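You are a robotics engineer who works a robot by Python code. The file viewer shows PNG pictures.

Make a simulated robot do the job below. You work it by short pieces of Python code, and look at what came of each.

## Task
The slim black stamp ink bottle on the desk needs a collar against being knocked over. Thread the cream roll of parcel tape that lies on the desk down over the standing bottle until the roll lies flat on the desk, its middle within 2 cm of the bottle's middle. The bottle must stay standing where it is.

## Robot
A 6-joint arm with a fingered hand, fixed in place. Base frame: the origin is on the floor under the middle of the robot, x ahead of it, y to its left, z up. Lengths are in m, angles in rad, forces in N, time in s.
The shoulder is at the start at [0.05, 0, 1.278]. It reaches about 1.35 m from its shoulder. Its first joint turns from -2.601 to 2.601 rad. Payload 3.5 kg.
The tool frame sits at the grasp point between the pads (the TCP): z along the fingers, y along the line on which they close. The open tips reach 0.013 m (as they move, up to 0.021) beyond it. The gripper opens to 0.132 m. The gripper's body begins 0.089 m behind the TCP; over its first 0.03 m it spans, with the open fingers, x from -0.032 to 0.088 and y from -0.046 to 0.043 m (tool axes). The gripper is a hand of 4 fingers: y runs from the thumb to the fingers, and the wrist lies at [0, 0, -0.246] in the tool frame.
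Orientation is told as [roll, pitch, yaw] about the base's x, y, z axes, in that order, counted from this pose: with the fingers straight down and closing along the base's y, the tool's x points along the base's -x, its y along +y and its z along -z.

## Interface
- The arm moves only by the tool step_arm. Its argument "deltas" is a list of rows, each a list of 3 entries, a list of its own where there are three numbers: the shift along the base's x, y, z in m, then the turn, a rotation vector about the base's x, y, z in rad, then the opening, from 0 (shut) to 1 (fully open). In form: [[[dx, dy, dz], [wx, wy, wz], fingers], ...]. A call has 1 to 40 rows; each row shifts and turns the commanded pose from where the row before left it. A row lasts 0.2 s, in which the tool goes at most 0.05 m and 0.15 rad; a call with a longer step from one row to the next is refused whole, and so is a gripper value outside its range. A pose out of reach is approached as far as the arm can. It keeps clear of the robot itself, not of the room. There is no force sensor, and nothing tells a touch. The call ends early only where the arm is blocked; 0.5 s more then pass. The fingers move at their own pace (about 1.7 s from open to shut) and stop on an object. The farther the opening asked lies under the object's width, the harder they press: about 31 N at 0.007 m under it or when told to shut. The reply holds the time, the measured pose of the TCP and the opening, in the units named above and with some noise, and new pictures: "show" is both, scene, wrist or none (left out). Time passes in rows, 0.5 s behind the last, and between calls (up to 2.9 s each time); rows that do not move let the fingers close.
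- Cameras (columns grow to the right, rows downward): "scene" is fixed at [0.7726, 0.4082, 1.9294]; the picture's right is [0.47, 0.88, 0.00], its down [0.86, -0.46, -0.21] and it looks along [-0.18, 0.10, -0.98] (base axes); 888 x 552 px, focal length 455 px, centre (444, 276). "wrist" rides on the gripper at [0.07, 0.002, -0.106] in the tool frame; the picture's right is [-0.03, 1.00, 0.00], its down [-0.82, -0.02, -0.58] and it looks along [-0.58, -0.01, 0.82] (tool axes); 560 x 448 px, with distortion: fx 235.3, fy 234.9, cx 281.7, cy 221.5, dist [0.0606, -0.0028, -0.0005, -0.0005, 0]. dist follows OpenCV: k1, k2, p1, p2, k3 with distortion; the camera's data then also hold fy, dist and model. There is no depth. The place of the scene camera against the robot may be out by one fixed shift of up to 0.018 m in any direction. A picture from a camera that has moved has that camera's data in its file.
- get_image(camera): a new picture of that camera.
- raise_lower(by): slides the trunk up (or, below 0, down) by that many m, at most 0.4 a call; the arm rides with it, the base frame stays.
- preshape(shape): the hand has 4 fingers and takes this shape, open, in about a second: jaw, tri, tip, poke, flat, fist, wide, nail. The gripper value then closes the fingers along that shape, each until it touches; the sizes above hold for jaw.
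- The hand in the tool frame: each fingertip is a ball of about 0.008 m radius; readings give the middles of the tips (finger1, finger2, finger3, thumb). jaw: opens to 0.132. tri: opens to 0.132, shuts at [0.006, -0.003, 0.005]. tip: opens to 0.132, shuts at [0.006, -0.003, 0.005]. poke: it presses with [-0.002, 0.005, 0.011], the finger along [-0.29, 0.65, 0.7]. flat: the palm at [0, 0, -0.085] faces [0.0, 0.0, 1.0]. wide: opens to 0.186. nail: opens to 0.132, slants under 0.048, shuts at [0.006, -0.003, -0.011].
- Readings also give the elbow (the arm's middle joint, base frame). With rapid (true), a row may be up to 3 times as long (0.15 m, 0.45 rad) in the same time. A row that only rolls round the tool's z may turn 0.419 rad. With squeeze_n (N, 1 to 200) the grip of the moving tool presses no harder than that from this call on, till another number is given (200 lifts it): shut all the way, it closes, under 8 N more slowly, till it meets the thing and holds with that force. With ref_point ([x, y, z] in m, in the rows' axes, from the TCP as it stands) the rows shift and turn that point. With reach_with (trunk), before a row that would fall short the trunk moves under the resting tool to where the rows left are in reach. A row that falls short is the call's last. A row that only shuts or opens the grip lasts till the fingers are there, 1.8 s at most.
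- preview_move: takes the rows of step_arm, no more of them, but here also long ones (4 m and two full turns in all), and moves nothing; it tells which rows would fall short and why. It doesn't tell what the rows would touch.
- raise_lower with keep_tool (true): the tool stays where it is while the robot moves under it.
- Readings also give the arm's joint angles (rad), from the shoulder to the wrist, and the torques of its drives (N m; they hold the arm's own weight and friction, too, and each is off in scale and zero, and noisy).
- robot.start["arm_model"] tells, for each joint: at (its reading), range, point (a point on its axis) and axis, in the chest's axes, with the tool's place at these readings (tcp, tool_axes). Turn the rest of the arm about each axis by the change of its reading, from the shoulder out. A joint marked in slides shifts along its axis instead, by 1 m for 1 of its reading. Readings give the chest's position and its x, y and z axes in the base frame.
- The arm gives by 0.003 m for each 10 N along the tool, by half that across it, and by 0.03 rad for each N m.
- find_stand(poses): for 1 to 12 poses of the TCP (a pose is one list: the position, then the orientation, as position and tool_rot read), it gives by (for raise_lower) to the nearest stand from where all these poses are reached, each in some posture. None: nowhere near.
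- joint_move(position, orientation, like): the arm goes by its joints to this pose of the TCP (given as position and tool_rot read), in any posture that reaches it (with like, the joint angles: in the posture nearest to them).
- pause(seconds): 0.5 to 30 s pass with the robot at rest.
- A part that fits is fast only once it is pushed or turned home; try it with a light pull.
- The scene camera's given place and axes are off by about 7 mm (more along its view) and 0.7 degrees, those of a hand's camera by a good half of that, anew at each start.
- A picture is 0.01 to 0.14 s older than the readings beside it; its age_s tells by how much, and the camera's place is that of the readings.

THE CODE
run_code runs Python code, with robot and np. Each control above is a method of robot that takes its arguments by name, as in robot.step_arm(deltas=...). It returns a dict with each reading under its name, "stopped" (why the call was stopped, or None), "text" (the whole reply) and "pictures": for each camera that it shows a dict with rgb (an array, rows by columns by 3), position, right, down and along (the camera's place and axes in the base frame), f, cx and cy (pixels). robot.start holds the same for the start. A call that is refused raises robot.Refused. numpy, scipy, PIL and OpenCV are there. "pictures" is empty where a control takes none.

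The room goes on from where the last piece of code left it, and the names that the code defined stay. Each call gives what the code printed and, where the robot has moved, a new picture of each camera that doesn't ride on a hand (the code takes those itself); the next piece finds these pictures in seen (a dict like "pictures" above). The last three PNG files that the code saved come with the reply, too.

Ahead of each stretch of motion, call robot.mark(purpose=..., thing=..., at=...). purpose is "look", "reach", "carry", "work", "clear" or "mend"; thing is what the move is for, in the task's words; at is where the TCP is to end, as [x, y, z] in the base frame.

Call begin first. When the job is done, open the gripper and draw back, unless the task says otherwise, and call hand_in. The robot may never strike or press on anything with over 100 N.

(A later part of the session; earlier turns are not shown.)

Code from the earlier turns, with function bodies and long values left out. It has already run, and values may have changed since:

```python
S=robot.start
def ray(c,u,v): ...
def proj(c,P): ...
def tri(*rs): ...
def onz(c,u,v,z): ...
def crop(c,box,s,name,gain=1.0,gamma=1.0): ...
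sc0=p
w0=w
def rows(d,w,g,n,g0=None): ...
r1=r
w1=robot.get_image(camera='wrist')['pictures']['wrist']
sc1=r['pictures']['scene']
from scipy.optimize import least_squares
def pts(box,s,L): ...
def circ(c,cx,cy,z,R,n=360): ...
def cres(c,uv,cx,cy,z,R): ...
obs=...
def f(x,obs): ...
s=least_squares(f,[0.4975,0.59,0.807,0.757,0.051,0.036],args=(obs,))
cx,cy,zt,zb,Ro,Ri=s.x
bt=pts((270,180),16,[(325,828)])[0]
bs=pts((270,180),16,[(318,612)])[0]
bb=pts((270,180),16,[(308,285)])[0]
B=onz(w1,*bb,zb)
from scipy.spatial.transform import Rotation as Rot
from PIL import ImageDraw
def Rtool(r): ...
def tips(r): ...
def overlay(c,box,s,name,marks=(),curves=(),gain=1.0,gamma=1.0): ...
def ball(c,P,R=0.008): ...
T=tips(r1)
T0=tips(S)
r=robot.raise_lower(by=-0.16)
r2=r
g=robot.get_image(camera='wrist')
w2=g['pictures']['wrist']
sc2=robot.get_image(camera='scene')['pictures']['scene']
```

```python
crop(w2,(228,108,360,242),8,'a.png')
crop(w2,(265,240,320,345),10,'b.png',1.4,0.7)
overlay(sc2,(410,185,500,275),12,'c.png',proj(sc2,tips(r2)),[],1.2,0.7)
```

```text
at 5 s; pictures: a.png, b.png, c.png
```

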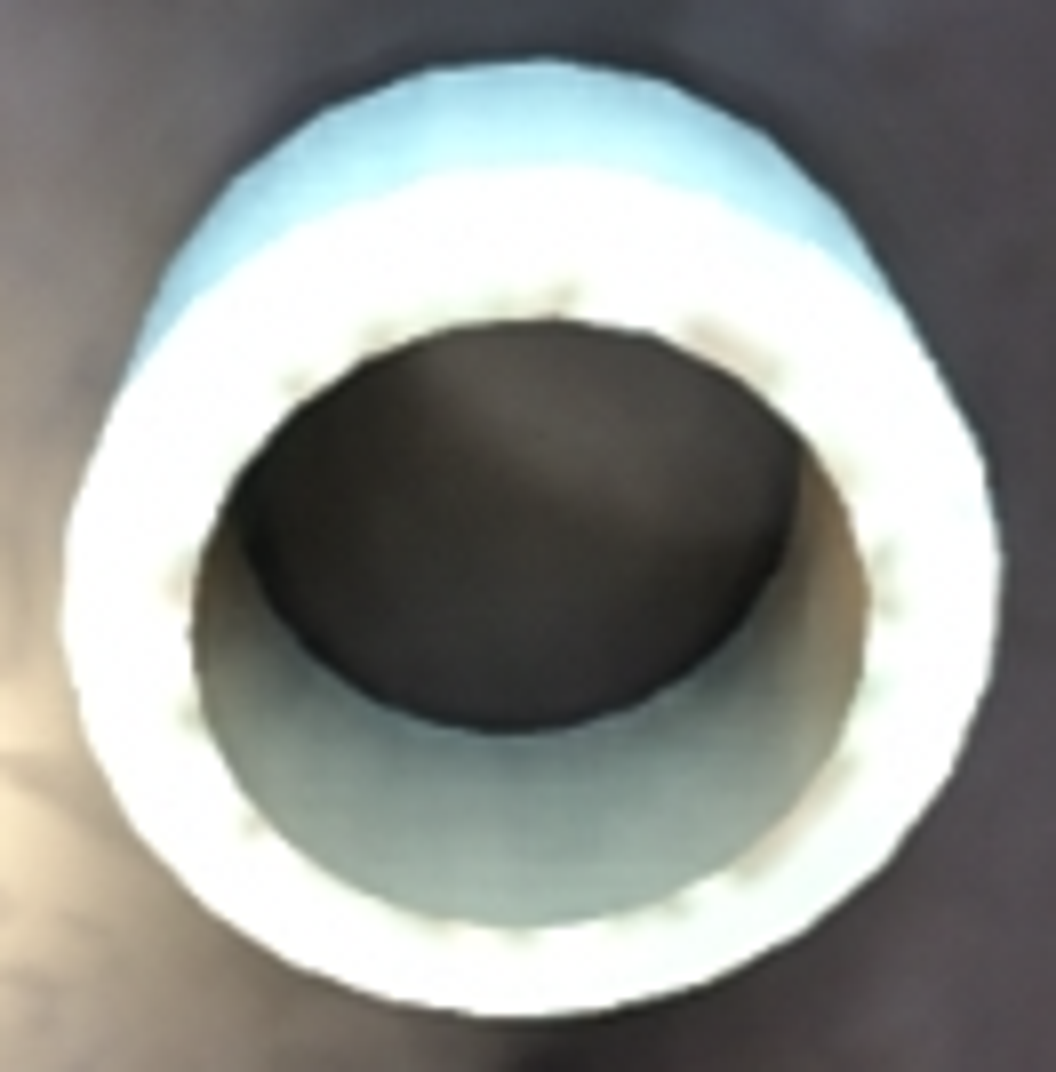

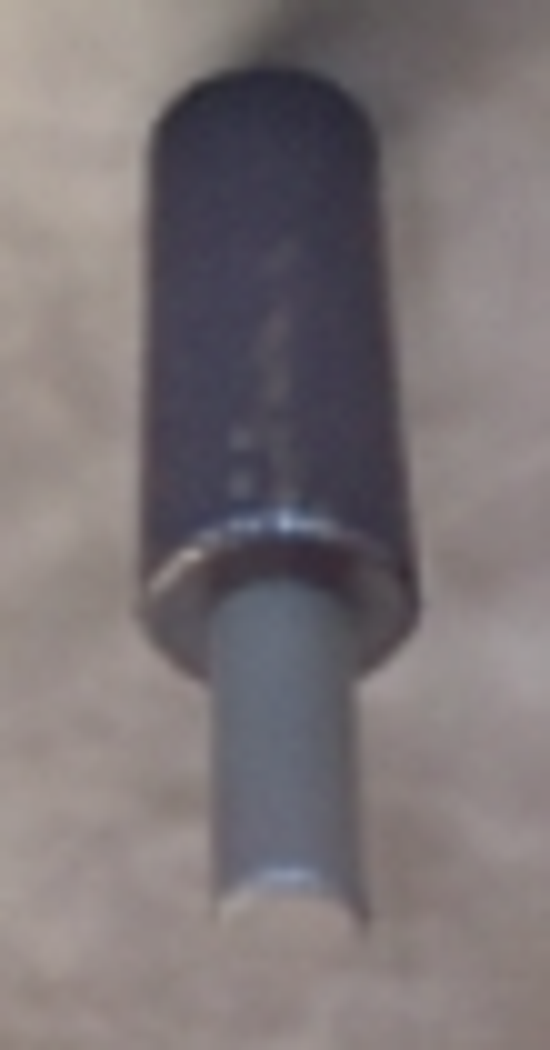

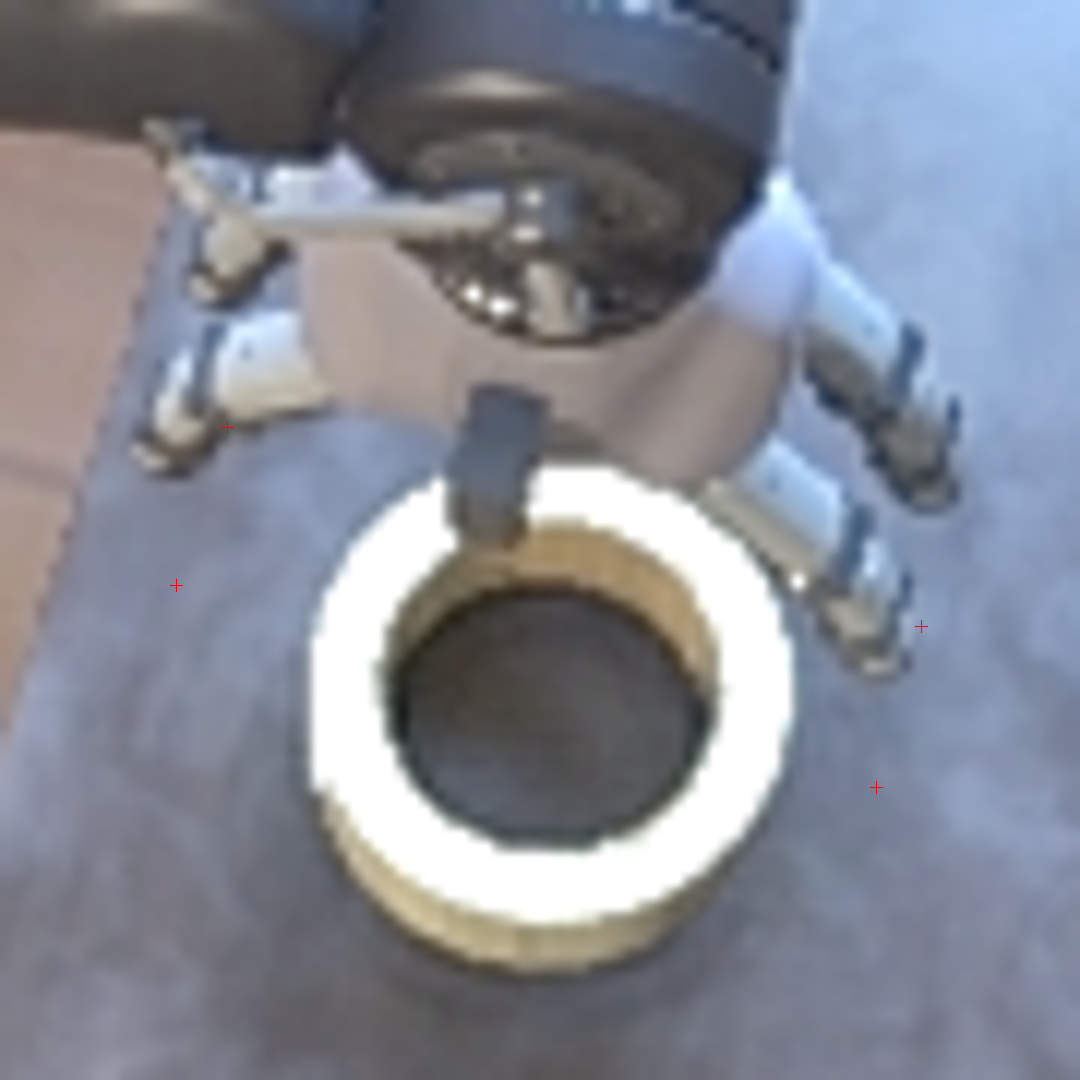

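```python
def corr(c,x):
    # x: shift(3) and rotation(3) in the camera's own axes
    A=np.stack([c['right'],c['down'],c['along']],1)
    A2=A@Rot.from_rotvec(x[3:]).as_matrix()
    d=dict(c); d['position']=np.array(c['position'])+A@x[:3]; d['right'],d['down'],d['along']=A2.T
    return d
cams={'w0':w0,'w1':w1,'w2':w2,'s':sc0}
TO=[({id(w0):'w0',id(w1):'w1'}[id(c)],k,uv) for c,k,uv in obs]
TO+=[('w2','to',pts((228,108),8,[(63,610),(1000,580),(520,1018),(540,165),(200,900),(850,895),(350,985),(700,982),(300,232),(780,230)])),
('w2','ti',pts((228,108),8,[(192,630),(868,605),(540,320),(520,927),(300,405),(750,390),(290,850),(770,835)])),
('w2','bo',pts((228,108),8,[(540,59),(330,112),(750,124),(230,185)])),
('w2','bi',pts((228,108),8,[(510,733),(330,668),(700,668)])),
('s','to',pts((410,185),12,[(310,690),(795,690),(550,920),(570,462),(385,862),(720,858)])),
('s','ti',pts((410,185),12,[(388,690),(718,690),(555,850),(560,520)])),
('s','bo',pts((410,185),12,[(545,972),(400,915)])),
('s','bi',pts((410,185),12,[(555,587)]))]
BO=[('w1','base',pts((270,180),16,[(315,163),(200,225),(420,225)])),
('w1','sh',pts((270,180),16,[(170,612),(467,612),(215,705),(430,700),(320,490)])),
('w1','top',pts((270,180),16,[(325,885),(248,830),(402,825),(325,768)])),
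('w2','base',pts((265,240),10,[(265,68),(165,112),(360,112)])),
('w2','sh',pts((265,240),10,[(137,605),(421,600),(190,672),(380,665),(280,512)])),
('w2','top',pts((265,240),10,[(290,878),(217,920),(368,920)])),
('w0','base',pts((150,235),10,[(315,538),(275,555)])),
('s','base',pts((425,265),24,[(395,745),(295,700),(500,700)])),
('s','top',pts((425,265),24,[(312,430),(465,430),(388,510),(388,350)]))]
# fingertip centres in the scene pictures
TS=[(tips(S)[2],pts((400,0),9,[(270,612)])[0]),(tips(S)[3],pts((400,0),9,[(198,497)])[0]),(tips(S)[1],pts((400,0),9,[(798,357)])[0]),
(tips(r1)[1],pts((400,140),9,[(802,700)])[0]),(tips(r1)[0],pts((400,140),9,[(845,555)])[0]),(tips(r1)[2],pts((400,140),9,[(188,525)])[0]),
(tips(r2)[1],pts((410,185),12,[(872,645)])[0]),(tips(r2)[0],pts((410,185),12,[(922,478)])[0]),(tips(r2)[2],pts((410,185),12,[(172,442)])[0]),(tips(r2)[3],pts((410,185),12,[(222,275)])[0])]
TW=[(T[3],pts((80,140),3,[(168,137)])[0]),(T[2],pts((80,140),3,[(243,301)])[0]),(T[0],pts((80,140),3,[(1045,117)])[0]),(T[1],pts((80,140),3,[(980,289)])[0])]
def F(x,usetips=True):
    xs,xw=x[:6],x[6:12]; cx,cy,zt,zb,Ro,Ri,bx,by,zs,zc,Rb,Rc=x[12:24]
    C={k:corr(c,xs if k=='s' else xw) for k,c in cams.items()}
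    for i,k in enumerate([k for k in cams if k!='s']):
        C[k]=corr(C[k],x[24+6*i:30+6*i])
    o=[]
    for c,k,uv in TO: o+=[e/0.5 for e in cres(C[c],uv,cx,cy,zt if k[0]=='t' else zb,(Ro if k[1]=='o' else Ri))]
    for c,k,uv in BO: o+=[e/0.6 for e in cres(C[c],uv,bx,by,{'base':zb,'sh':zs,'top':zc}[k],Rc if k=='top' else Rb)]
    for P,uv in TS: o+=list((proj(C['s'],P)[0]-uv)/1.0)
    if usetips:
        for P,uv in TW: o+=list((proj(corr(w1,xw),P)[0]-uv)/3.0)
    o+=list(xs[:3]/0.013)+list(xs[3:]/0.012)+list(xw[:3]/0.004)+list(xw[3:]/0.007)
    e=x[24:].reshape(-1,6); o+=list((e[:,:3]/0.0007).ravel())+list((e[:,3:]/0.0015).ravel())
    return np.array(o)
x0=np.r_[np.zeros(12),0.529,0.5755,0.784,0.735,0.0527,0.038,0.617,0.483,0.806,0.844,0.015,0.007,np.zeros(18)]
for ut in (False,True):
    s=least_squares(F,x0,args=(ut,),x_scale=0.01); X=s.x
    sd=np.sqrt(np.diag(np.linalg.inv(s.jac.T@s.jac)))
    print(ut,np.std(s.fun).round(2),'\nscene',X[:6].round(4),'\nwrist',X[6:12].round(4),'\ntape',X[12:18].round(4),sd[12:18].round(4),'\nbottle',X[18:24].round(4),sd[18:24].round(4))
cs=corr(sc0,X[:6])
def toolray(r,o,d): Rm=Rtool(r); return (Rm.T@(o-np.array(r['position'])),Rm.T@d)
print('block low end',tri(toolray(S,*ray(cs,467.8,29.5)),toolray(r1,*ray(cs,400+465/9,140+580/9))))
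print('block top',tri(toolray(S,*ray(cs,468,15.3)),toolray(r1,*ray(cs,400+478/9,140+485/9))))
```

```text
False 0.51 
scene [ 0.0059  0.0111 -0.0015 -0.0164 -0.0056  0.0047] 
wrist [ 0.0005 -0.0045 -0.0013  0.0017 -0.0069 -0.0047] 
tape [0.5218 0.578  0.7871 0.7391 0.0519 0.0375] [0.0014 0.0013 0.0037 0.0039 0.0003 0.0002] 
bottle [0.6085 0.4887 0.812  0.848  0.0154 0.0075] [0.0014 0.0015 0.0038 0.0037 0.0003 0.0003]
True 0.5 
scene [ 0.0051  0.0098 -0.003  -0.018  -0.0047  0.0045] 
wrist [ 0.0014 -0.0038 -0.0008  0.0018 -0.0081 -0.0041] 
tape [0.5226 0.5779 0.7873 0.7392 0.0518 0.0375] [0.0009 0.0008 0.0017 0.0019 0.0003 0.0002] 
bottle [0.6091 0.4885 0.8121 0.8481 0.0154 0.0075] [0.0011 0.0011 0.0017 0.0016 0.0003 0.0003]
block low end (array([-0.04867062,  0.00020309, -0.10113275]), [np.float64(0.001877800529462337), np.float64(0.0018778005294623388)])
block top (array([-0.04190755,  0.00100412, -0.13298972]), [np.float64(1.2057911098771668e-06), np.float64(1.2057911098064493e-06)])
at 5 s; pictures: none, as the robot has not moved
```

```python
robot.mark(purpose='reach',thing='cream roll of parcel tape',at=[0.5225,0.578,0.778])
r=robot.step_arm(deltas=rows([0.0245,-0.011,0],[0,0,0],1.0,3))
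print(r['position'],r['stopped'])
r=robot.raise_lower(by=0.778-r['position'][2]); r3=r
print(r['text'])
w3=robot.get_image(camera='wrist')['pictures']['wrist']
cw=corr(w3,X[6:12]); cx,cy,zt,zb,Ro,Ri,bx,by,zs,zc,Rb,Rc=X[12:24]
overlay(w3,(0,0,560,448),2,'a.png',proj(cw,tips(r3)),[circ(cw,cx,cy,zt,Ro),circ(cw,cx,cy,zt,Ri),circ(cw,cx,cy,zb,Ro),circ(cw,bx,by,zb,Rb),circ(cw,bx,by,zs,Rb)])
```

```text
[0.523, 0.5769, 0.8721] None
t: 7.6
position: [0.5232, 0.5756, 0.7784]
tool_rot: [0.001, 0.0, -0.788]
gripper_width: 0.1318
shape: jaw
fingertips: [[0.0179, 0.0734, 0.0053], [-0.0174, 0.074, 0.0051], [-0.0177, -0.0739, 0.005], [0.0177, -0.074, 0.0056]]
joint angles: [-0.883, 0.0, 0.131, 0.134, 0.002, -1.571, 0.099]
joint torques: [0.18, 0.03, -0.04, -0.21, 0.03, -0.02, 0.0]
elbow: [0.4585, 0.4993, 1.0263]
trunk travel left (down, up): [-0.689, 0.281]
chest position: [0.0001, -0.0004, 1.0247]
chest axes: [[1.0, 0.0, 0.0], [0.0, 1.0, 0.0001], [0.0, -0.0001, 1.0]]
at 8 s; pictures: scene, a.png
```

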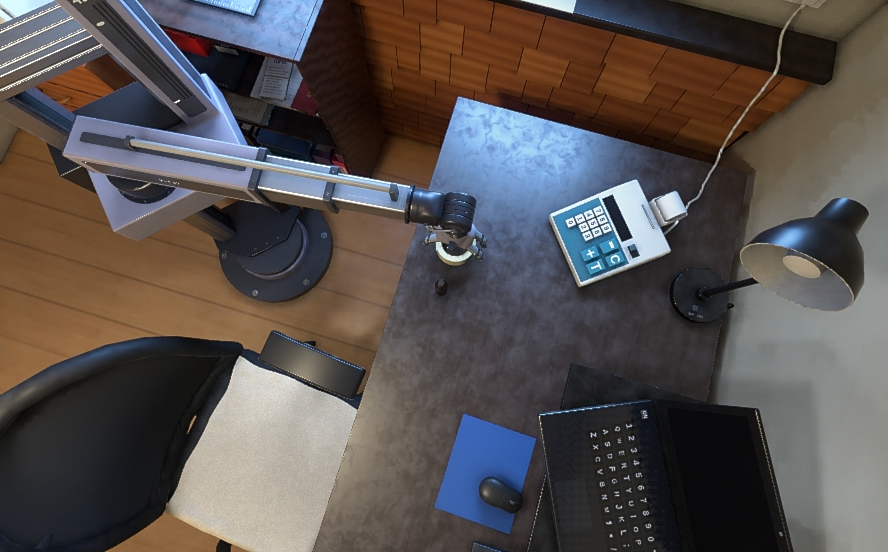

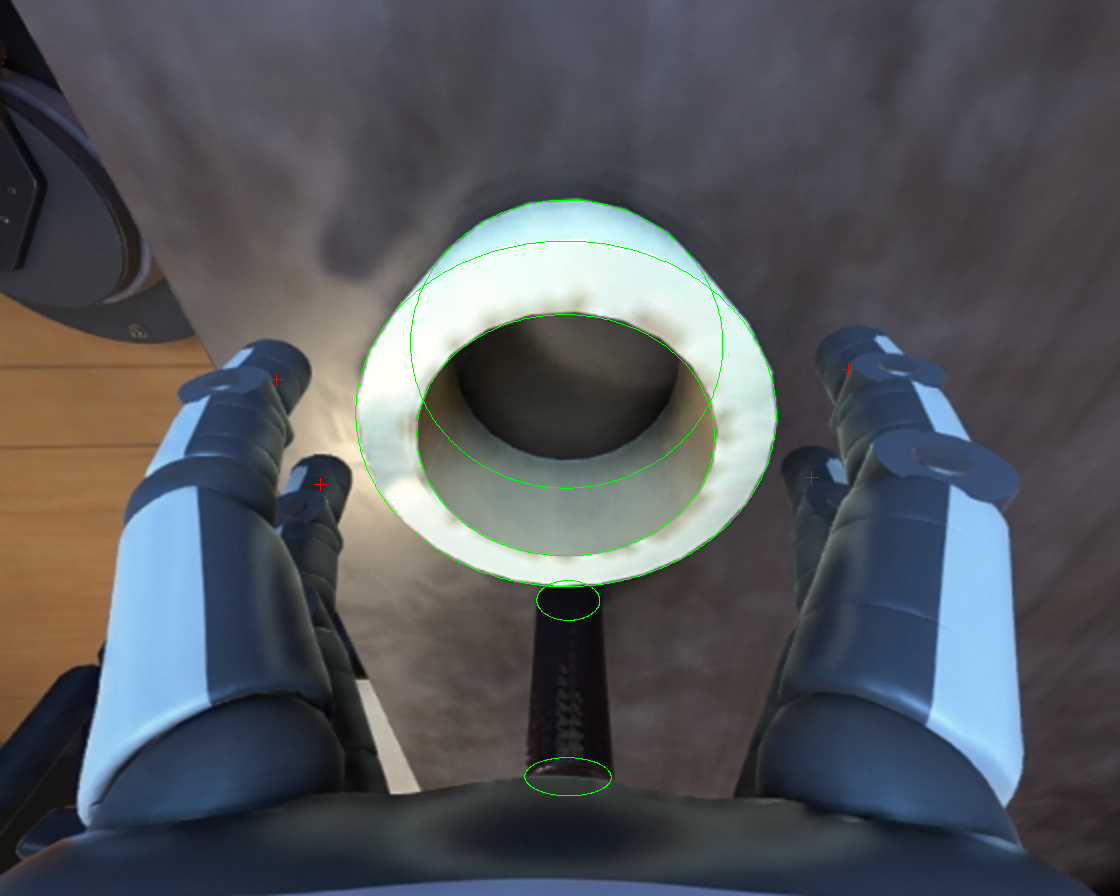

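```python
robot.mark(purpose='reach',thing='cream roll of parcel tape',at=[0.5225,0.578,0.778])
r=robot.step_arm(deltas=[[[0,0,0],[0,0,0],0.0]],squeeze_n=15); r4=r
print(r['text'])
w4=robot.get_image(camera='wrist')['pictures']['wrist']
cw=corr(w4,X[6:12])
overlay(w4,(0,0,560,448),2,'a.png',proj(cw,tips(r4)),[circ(cw,cx,cy,zt,Ro),circ(cw,cx,cy,zt,Ri),circ(cw,cx,cy,zb,Ro),circ(cw,bx,by,zb,Rb),circ(cw,bx,by,zs,Rb)])
print(tips(r4))
```

```text
t: 10.4
position: [0.5232, 0.5757, 0.7783]
tool_rot: [-0.001, 0.0, -0.788]
gripper_width: 0.0857
shape: jaw
fingertips: [[0.0185, 0.0511, 0.0048], [-0.0177, 0.0488, 0.0041], [-0.0177, -0.0518, 0.0047], [0.0191, -0.0508, 0.0048]]
joint angles: [-0.883, 0.0, 0.131, 0.134, 0.002, -1.573, 0.098]
joint torques: [0.12, 0.01, 0.14, -0.11, 0.04, 0.01, -0.01]
elbow: [0.4585, 0.4993, 1.0263]
joints allow a turn about the tool's z of: [2.793, -2.967]
trunk travel left (down, up): [-0.689, 0.281]
chest position: [0.0002, -0.0002, 1.0247]
chest axes: [[1.0, 0.0, -0.0001], [0.0, 1.0, -0.0001], [0.0001, 0.0001, 1.0]]
[[0.54637623 0.62485109 0.7734489 ]
 [0.57027673 0.59756569 0.7741512 ]
 [0.49895656 0.52661568 0.7736518 ]
 [0.4737117  0.55341002 0.7735508 ]]
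at 10 s; pictures: scene, a.png
```

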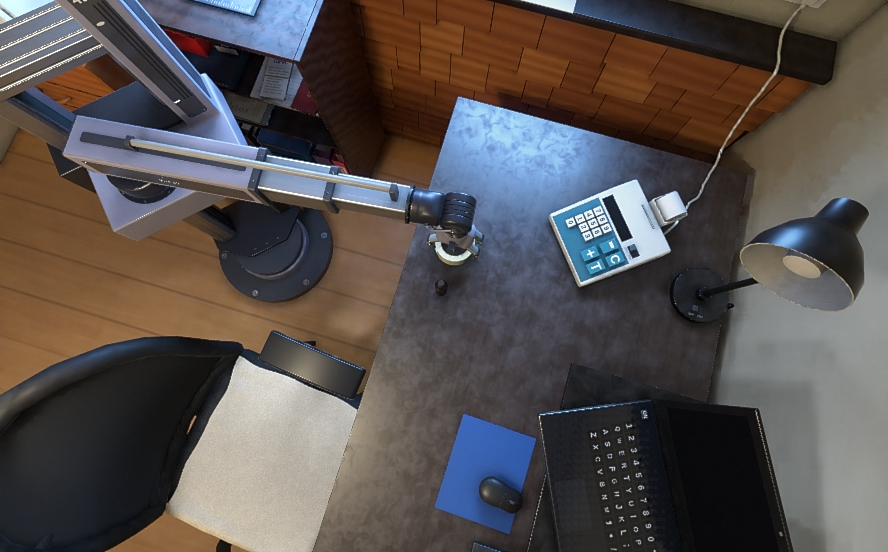

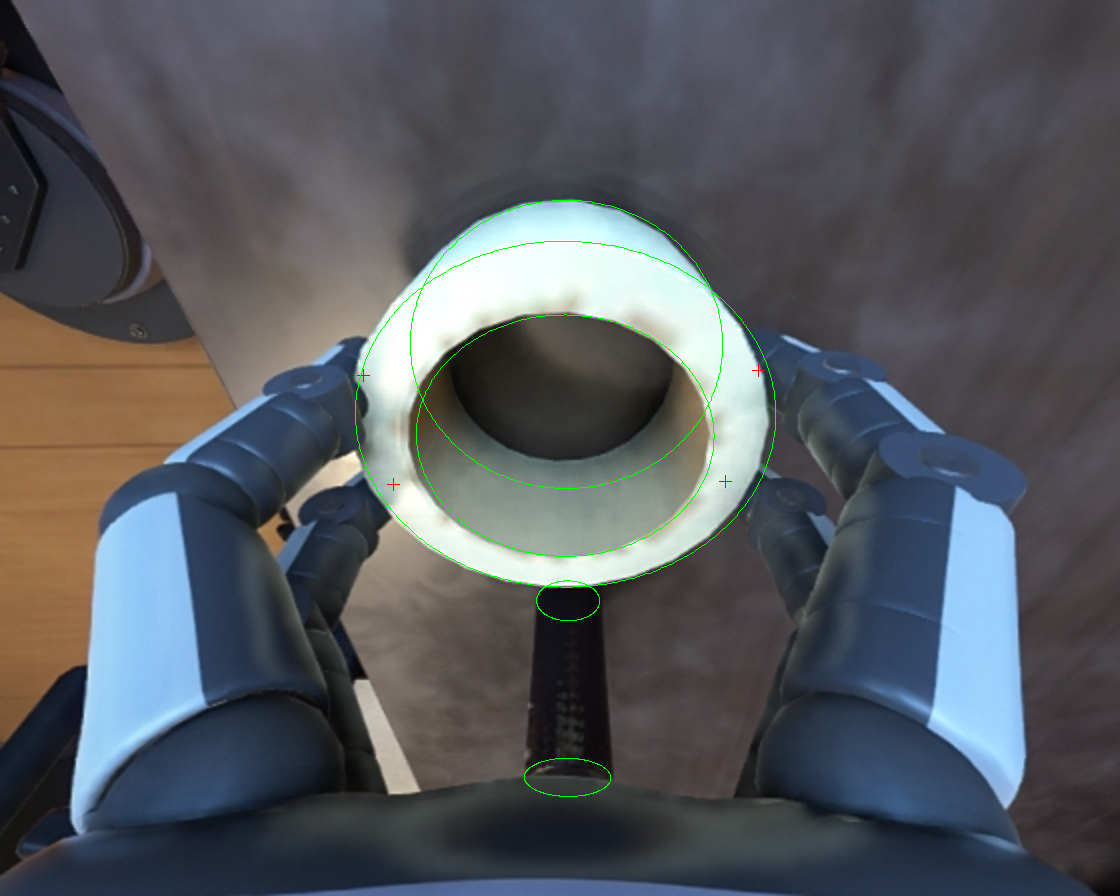

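```python
robot.mark(purpose='carry',thing='cream roll of parcel tape',at=[0.609,0.4885,0.778])
r=robot.raise_lower(by=0.14); r5=r
print(r['text'])
w5=robot.get_image(camera='wrist')['pictures']['wrist']
cw=corr(w5,X[6:12]); dz=r5['position'][2]-r4['position'][2]
tx,ty=r5['position'][:2]
overlay(w5,(0,0,560,448),2,'a.png',proj(cw,tips(r5)),[circ(cw,tx,ty,zt+dz,Ro),circ(cw,tx,ty,zt+dz,Ri),circ(cw,tx,ty,zb+dz,Ro),circ(cw,tx,ty,zb+dz,Ri),circ(cw,bx,by,zb,Rb),circ(cw,bx,by,zs,Rb),circ(cw,bx,by,zc,Rc)])
```

```text
t: 12.3
position: [0.5222, 0.5751, 0.919]
tool_rot: [0.001, 0.0, -0.788]
gripper_width: 0.0852
shape: jaw
fingertips: [[0.0185, 0.0511, 0.0048], [-0.0177, 0.0488, 0.0041], [-0.0177, -0.0518, 0.0047], [0.0191, -0.0508, 0.0048]]
joint angles: [-0.883, 0.0, 0.131, 0.134, 0.002, -1.571, 0.099]
joint torques: [0.01, 0.0, 0.36, 0.16, 0.04, 0.0, 0.0]
elbow: [0.46, 0.498, 1.164]
trunk travel left (down, up): [-0.829, 0.141]
chest position: [-0.0003, 0.0005, 1.1656]
chest axes: [[1.0, 0.0, 0.0], [0.0, 1.0, 0.0001], [0.0, -0.0001, 1.0]]
at 12 s; pictures: scene, a.png
```

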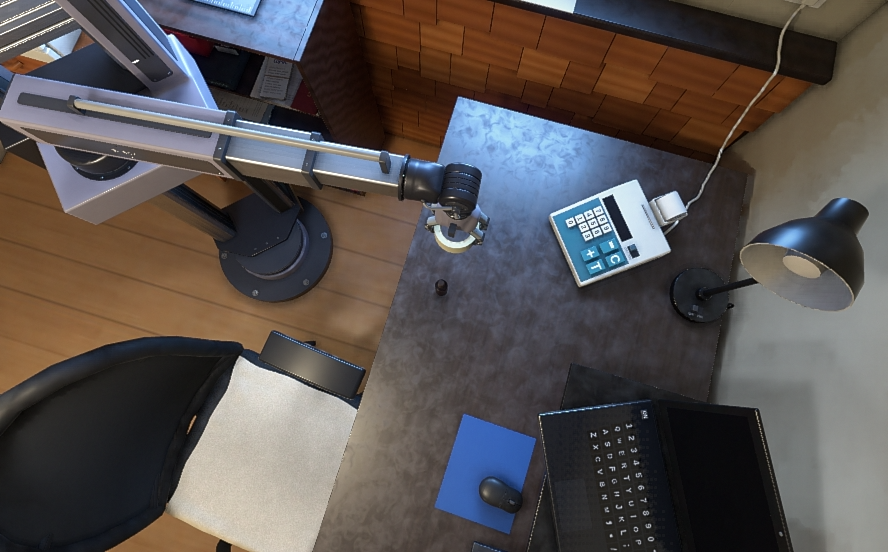

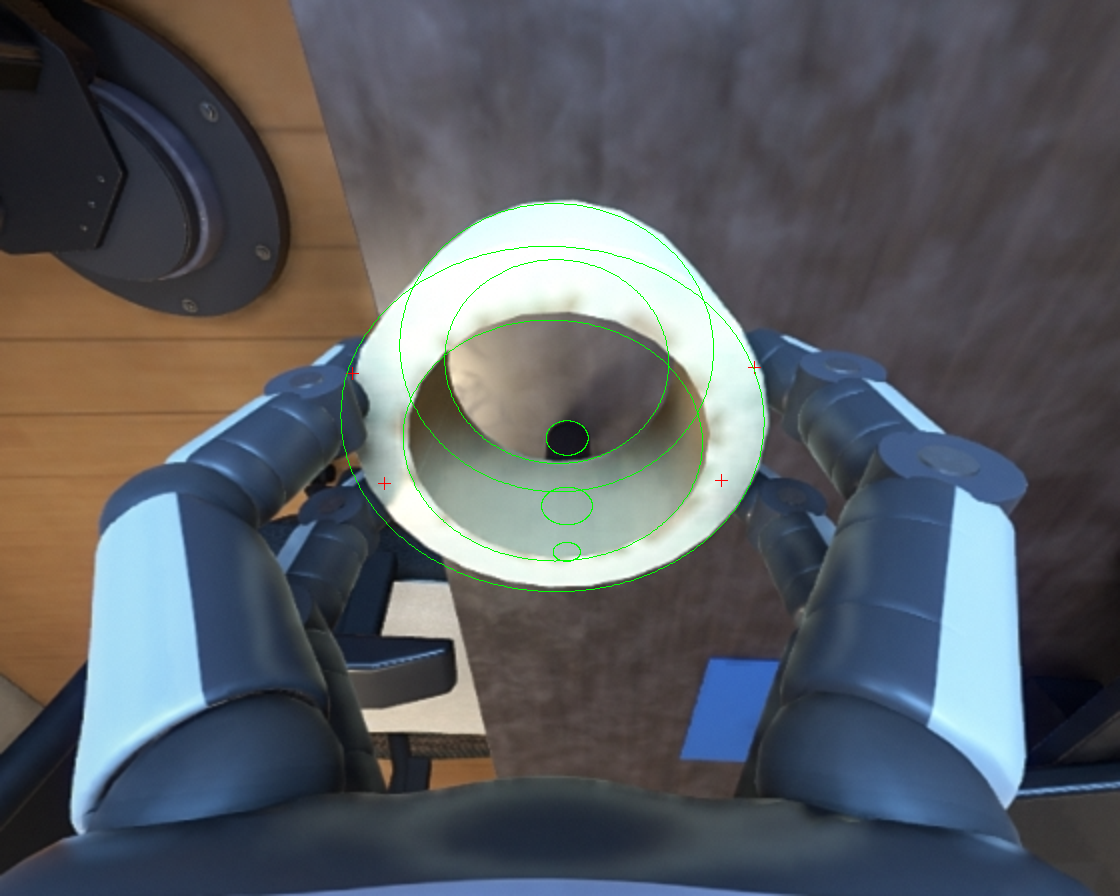

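```python
robot.mark(purpose='carry',thing='cream roll of parcel tape',at=[0.6105,0.4875,0.778])
r=robot.step_arm(deltas=rows([0.0877,-0.088,0],[0,0,0],0.0,7)); r6=r
print(r['text'])
w6=robot.get_image(camera='wrist')['pictures']['wrist']
cw=corr(w6,X[6:12])
overlay(w6,(160,80,400,310),4,'a.png',[],[circ(cw,bx,by,zb,Rb),circ(cw,bx,by,zs,Rb),circ(cw,bx,by,zc,Rc)])
crop(w6,(0,0,560,448),2,'b.png')
```

```text
t: 14.1
position: [0.6119, 0.4882, 0.9191]
tool_rot: [-0.001, 0.0, -0.788]
gripper_width: 0.0851
shape: jaw
fingertips: [[0.0185, 0.0511, 0.0048], [-0.0177, 0.0488, 0.0041], [-0.0177, -0.0518, 0.0047], [0.0191, -0.0508, 0.0048]]
joint angles: [-0.714, 0.0, 0.129, 0.134, 0.002, -1.573, -0.07]
joint torques: [-0.49, -0.01, 0.17, 0.22, -0.06, -0.01, 0.03]
elbow: [0.5359, 0.4215, 1.1643]
joints allow a turn about the tool's z of: [2.967, -2.793]
trunk travel left (down, up): [-0.829, 0.141]
chest position: [-0.0002, 0.0007, 1.1656]
chest axes: [[1.0, 0.0, -0.0001], [0.0, 1.0, -0.0001], [0.0001, 0.0001, 1.0]]
at 14 s; pictures: scene, a.png, b.png
```

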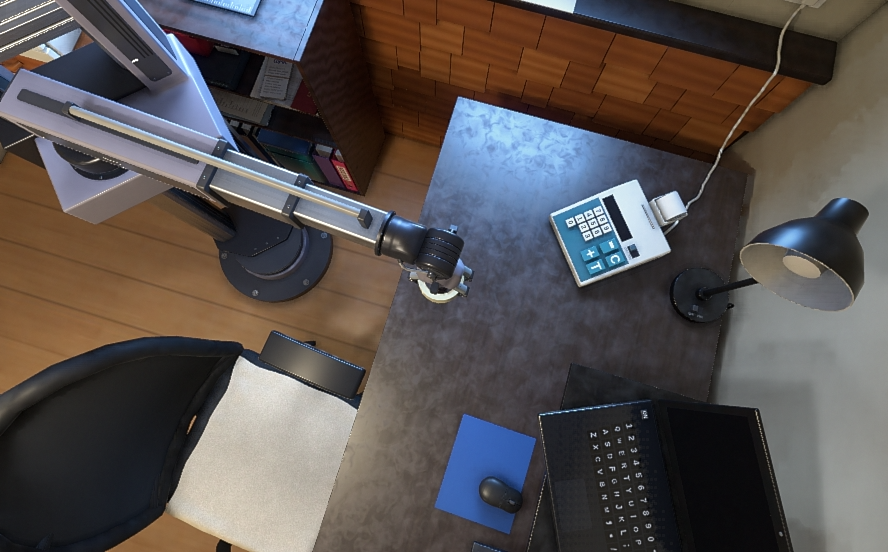

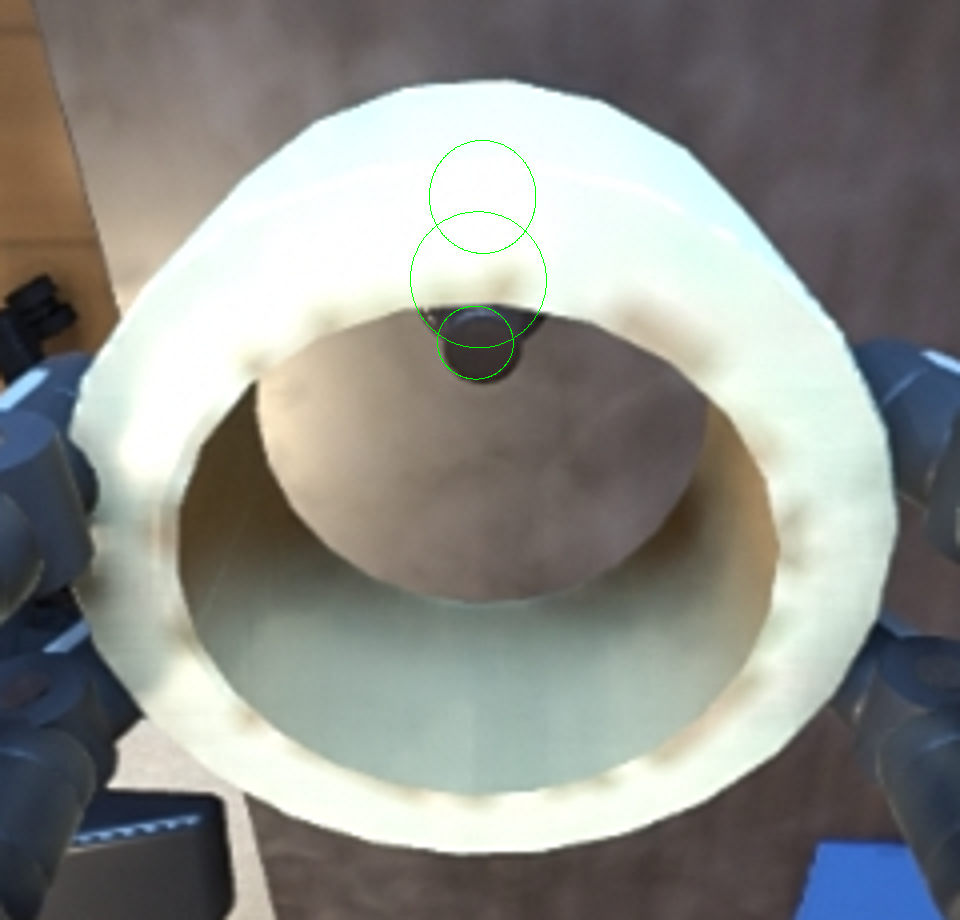

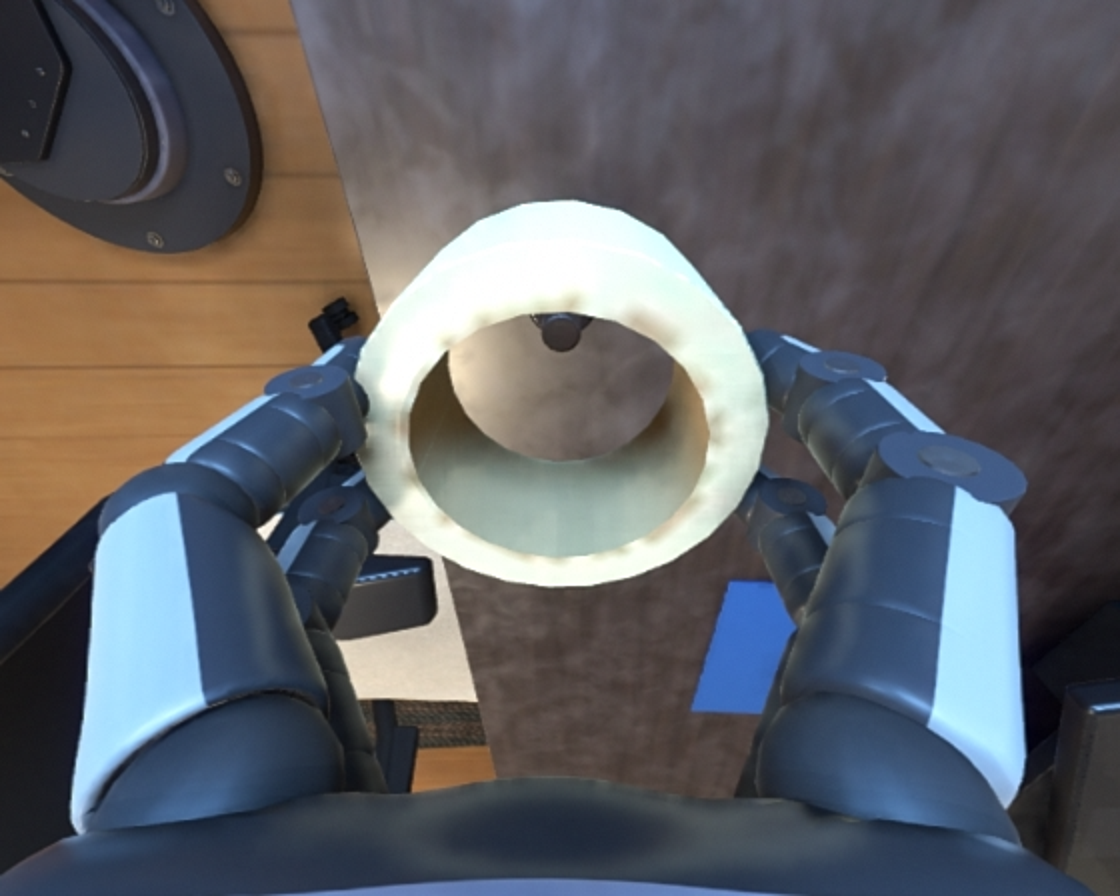

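```python
robot.mark(purpose='carry',thing='cream roll of parcel tape',at=[0.611,0.488,0.778])
r=robot.raise_lower(by=-0.14); r7=r
print(r['text'])
w7=robot.get_image(camera='wrist')['pictures']['wrist']
cw=corr(w7,X[6:12])
overlay(w7,(0,0,560,448),2,'a.png',[],[circ(cw,bx,by,zb,Rb),circ(cw,bx,by,zs,Rb),circ(cw,bx,by,zc,Rc),circ(cw,bx,by,zt,Ro),circ(cw,bx,by,zt,Ri),circ(cw,bx,by,zb,Ro)])
```

```text
t: 16.3
position: [0.6122, 0.4869, 0.7782]
tool_rot: [-0.001, 0.0, -0.788]
gripper_width: 0.085
shape: jaw
fingertips: [[0.0185, 0.0511, 0.0048], [-0.0177, 0.0488, 0.0041], [-0.0177, -0.0518, 0.0047], [0.0191, -0.0508, 0.0048]]
joint angles: [-0.714, 0.0, 0.129, 0.134, 0.002, -1.573, -0.07]
joint torques: [0.51, 0.01, 0.06, -0.08, 0.03, 0.11, 0.0]
elbow: [0.5357, 0.4235, 1.0257]
trunk travel left (down, up): [-0.689, 0.281]
chest position: [0.0009, 0.0001, 1.0249]
chest axes: [[1.0, 0.0, 0.0], [0.0, 1.0, 0.0], [0.0, 0.0, 1.0]]
at 16 s; pictures: scene, a.png
```

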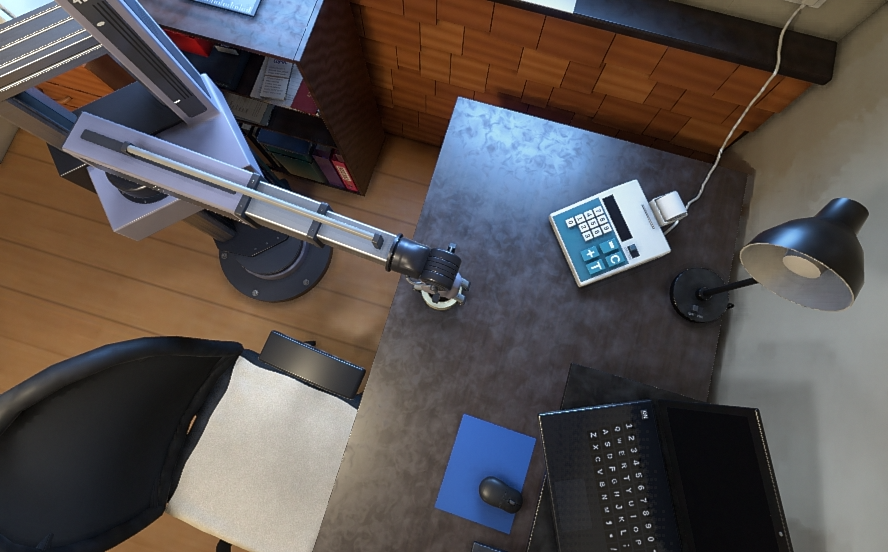

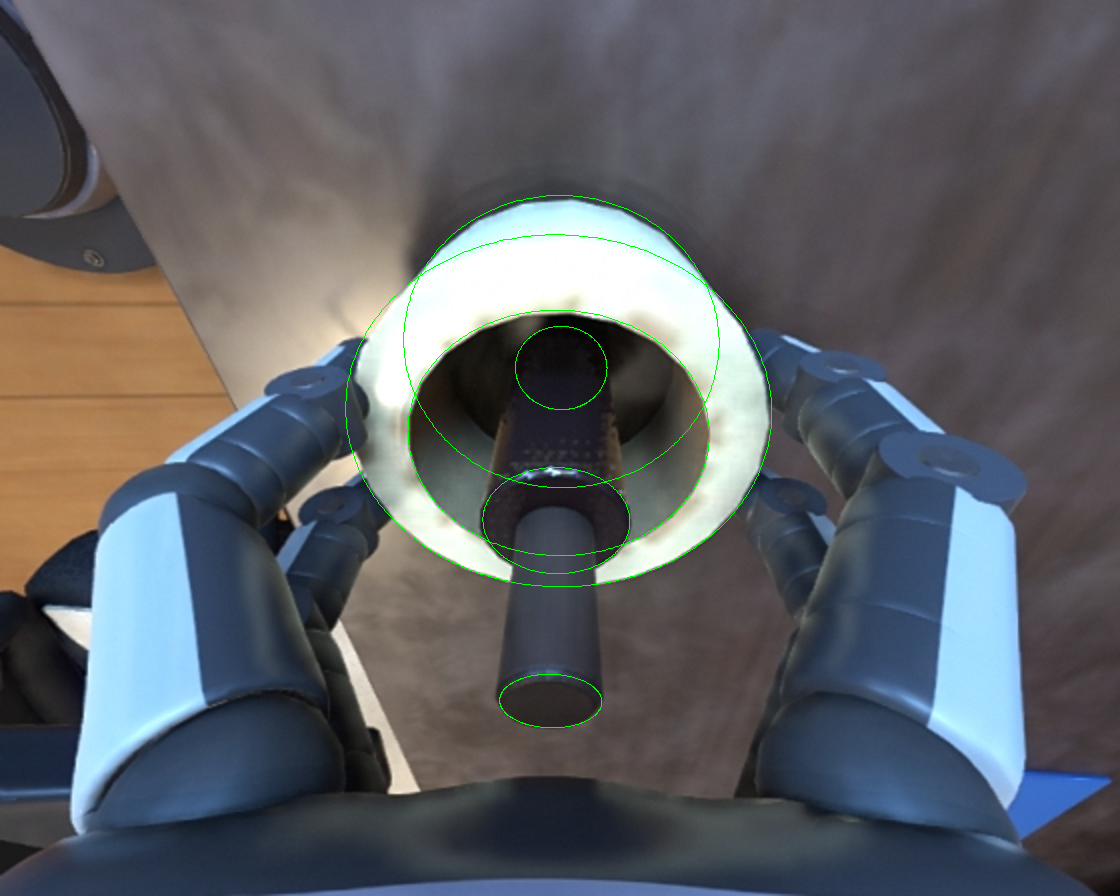

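```python
robot.mark(purpose='clear',thing='cream roll of parcel tape',at=[0.612,0.487,0.978])
r=robot.step_arm(deltas=[[[0,0,0],[0,0,0],1.0]])
print(r['gripper_width'],r['stopped'])
if r['gripper_width']>0.12:
    r=robot.raise_lower(by=0.20); r8=r
    print(r['text'])
w8=robot.get_image(camera='wrist')['pictures']['wrist']
cw=corr(w8,X[6:12])
overlay(w8,(200,40,370,210),6,'a.png',[],[circ(cw,bx,by,zb,Rb),circ(cw,bx,by,zs,Rb),circ(cw,bx,by,zc,Rc),circ(cw,bx,by,zt,Ro),circ(cw,bx,by,zt,Ri),circ(cw,bx,by,zb,Ro)])
crop(w8,(0,0,560,448),2,'b.png')
```

```text
0.1317 None
t: 20.6
position: [0.6117, 0.4861, 0.978]
tool_rot: [-0.001, 0.0, -0.788]
gripper_width: 0.1317
shape: jaw
fingertips: [[0.0185, 0.0744, 0.005], [-0.018, 0.0742, 0.0057], [-0.018, -0.0748, 0.0048], [0.019, -0.0735, 0.0039]]
joint angles: [-0.716, 0.0, 0.129, 0.134, 0.002, -1.573, -0.07]
joint torques: [-0.07, -0.01, -0.06, -0.04, 0.02, -0.03, 0.0]
elbow: [0.5347, 0.4201, 1.2226]
trunk travel left (down, up): [-0.889, 0.081]
chest position: [0.0002, 0.0003, 1.2245]
chest axes: [[1.0, 0.0, 0.0], [0.0, 1.0, -0.0001], [0.0, 0.0001, 1.0]]
at 21 s; pictures: scene, a.png, b.png
```

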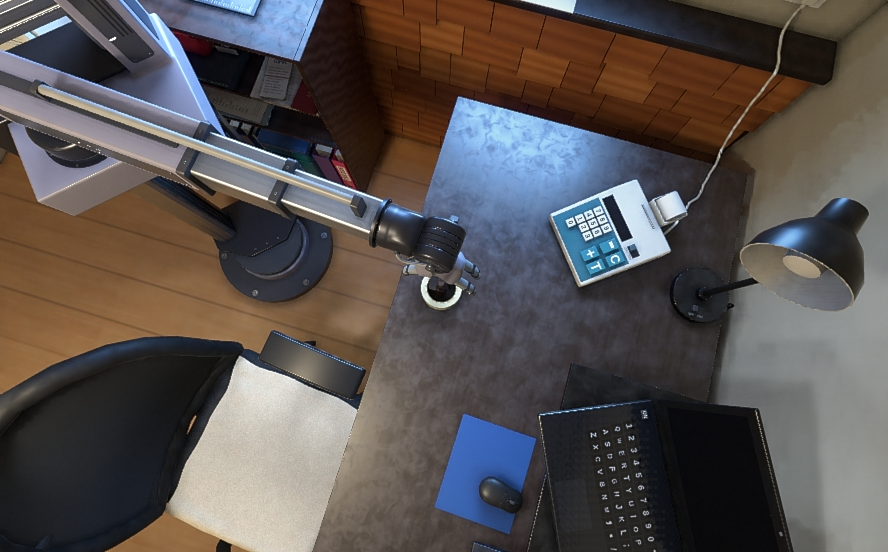

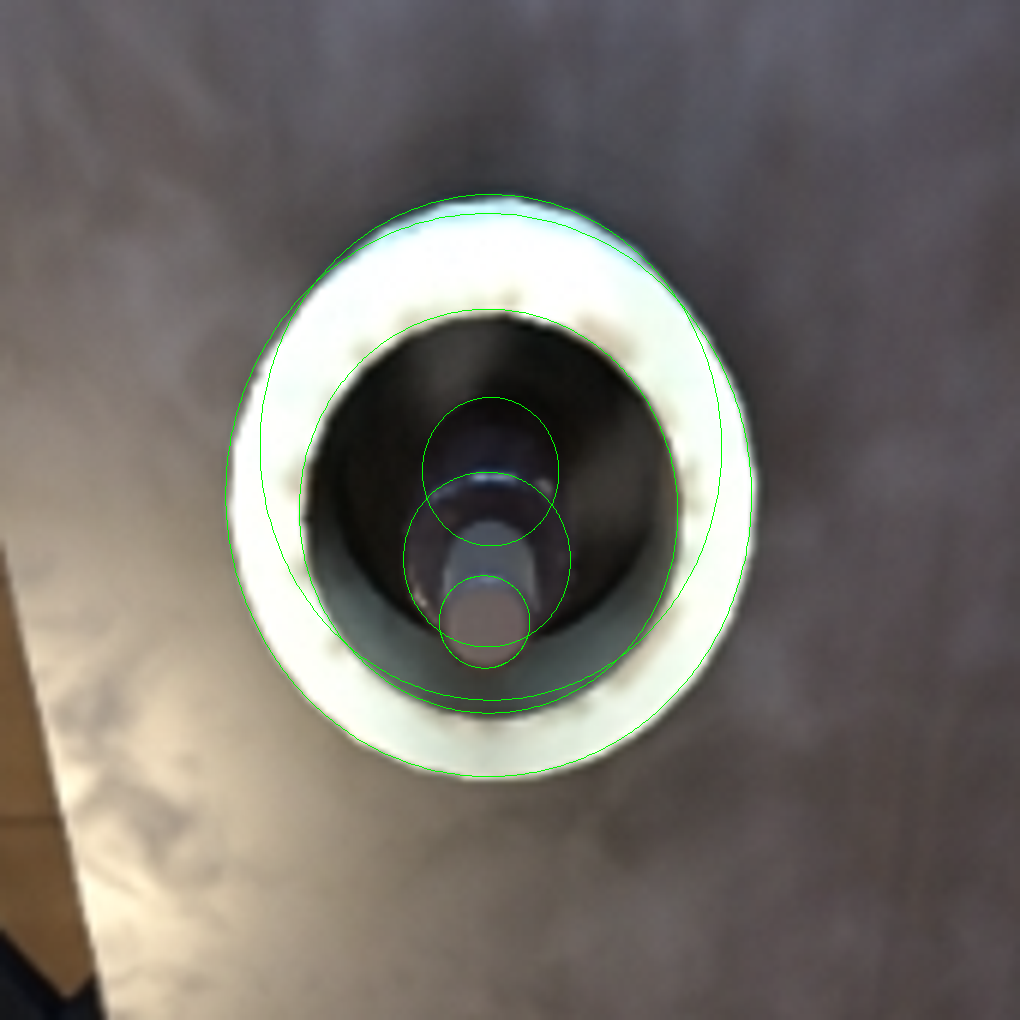

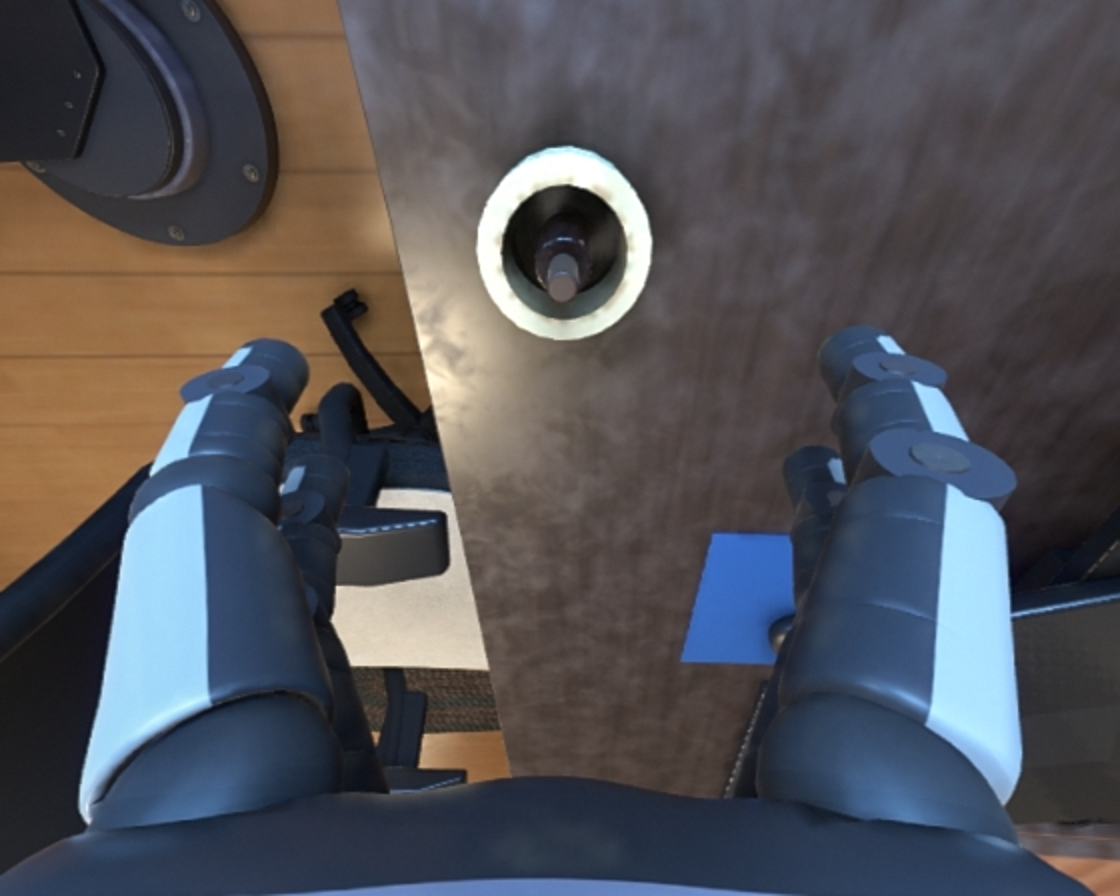

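Request:
hand_in()

```text
Handed in.
```

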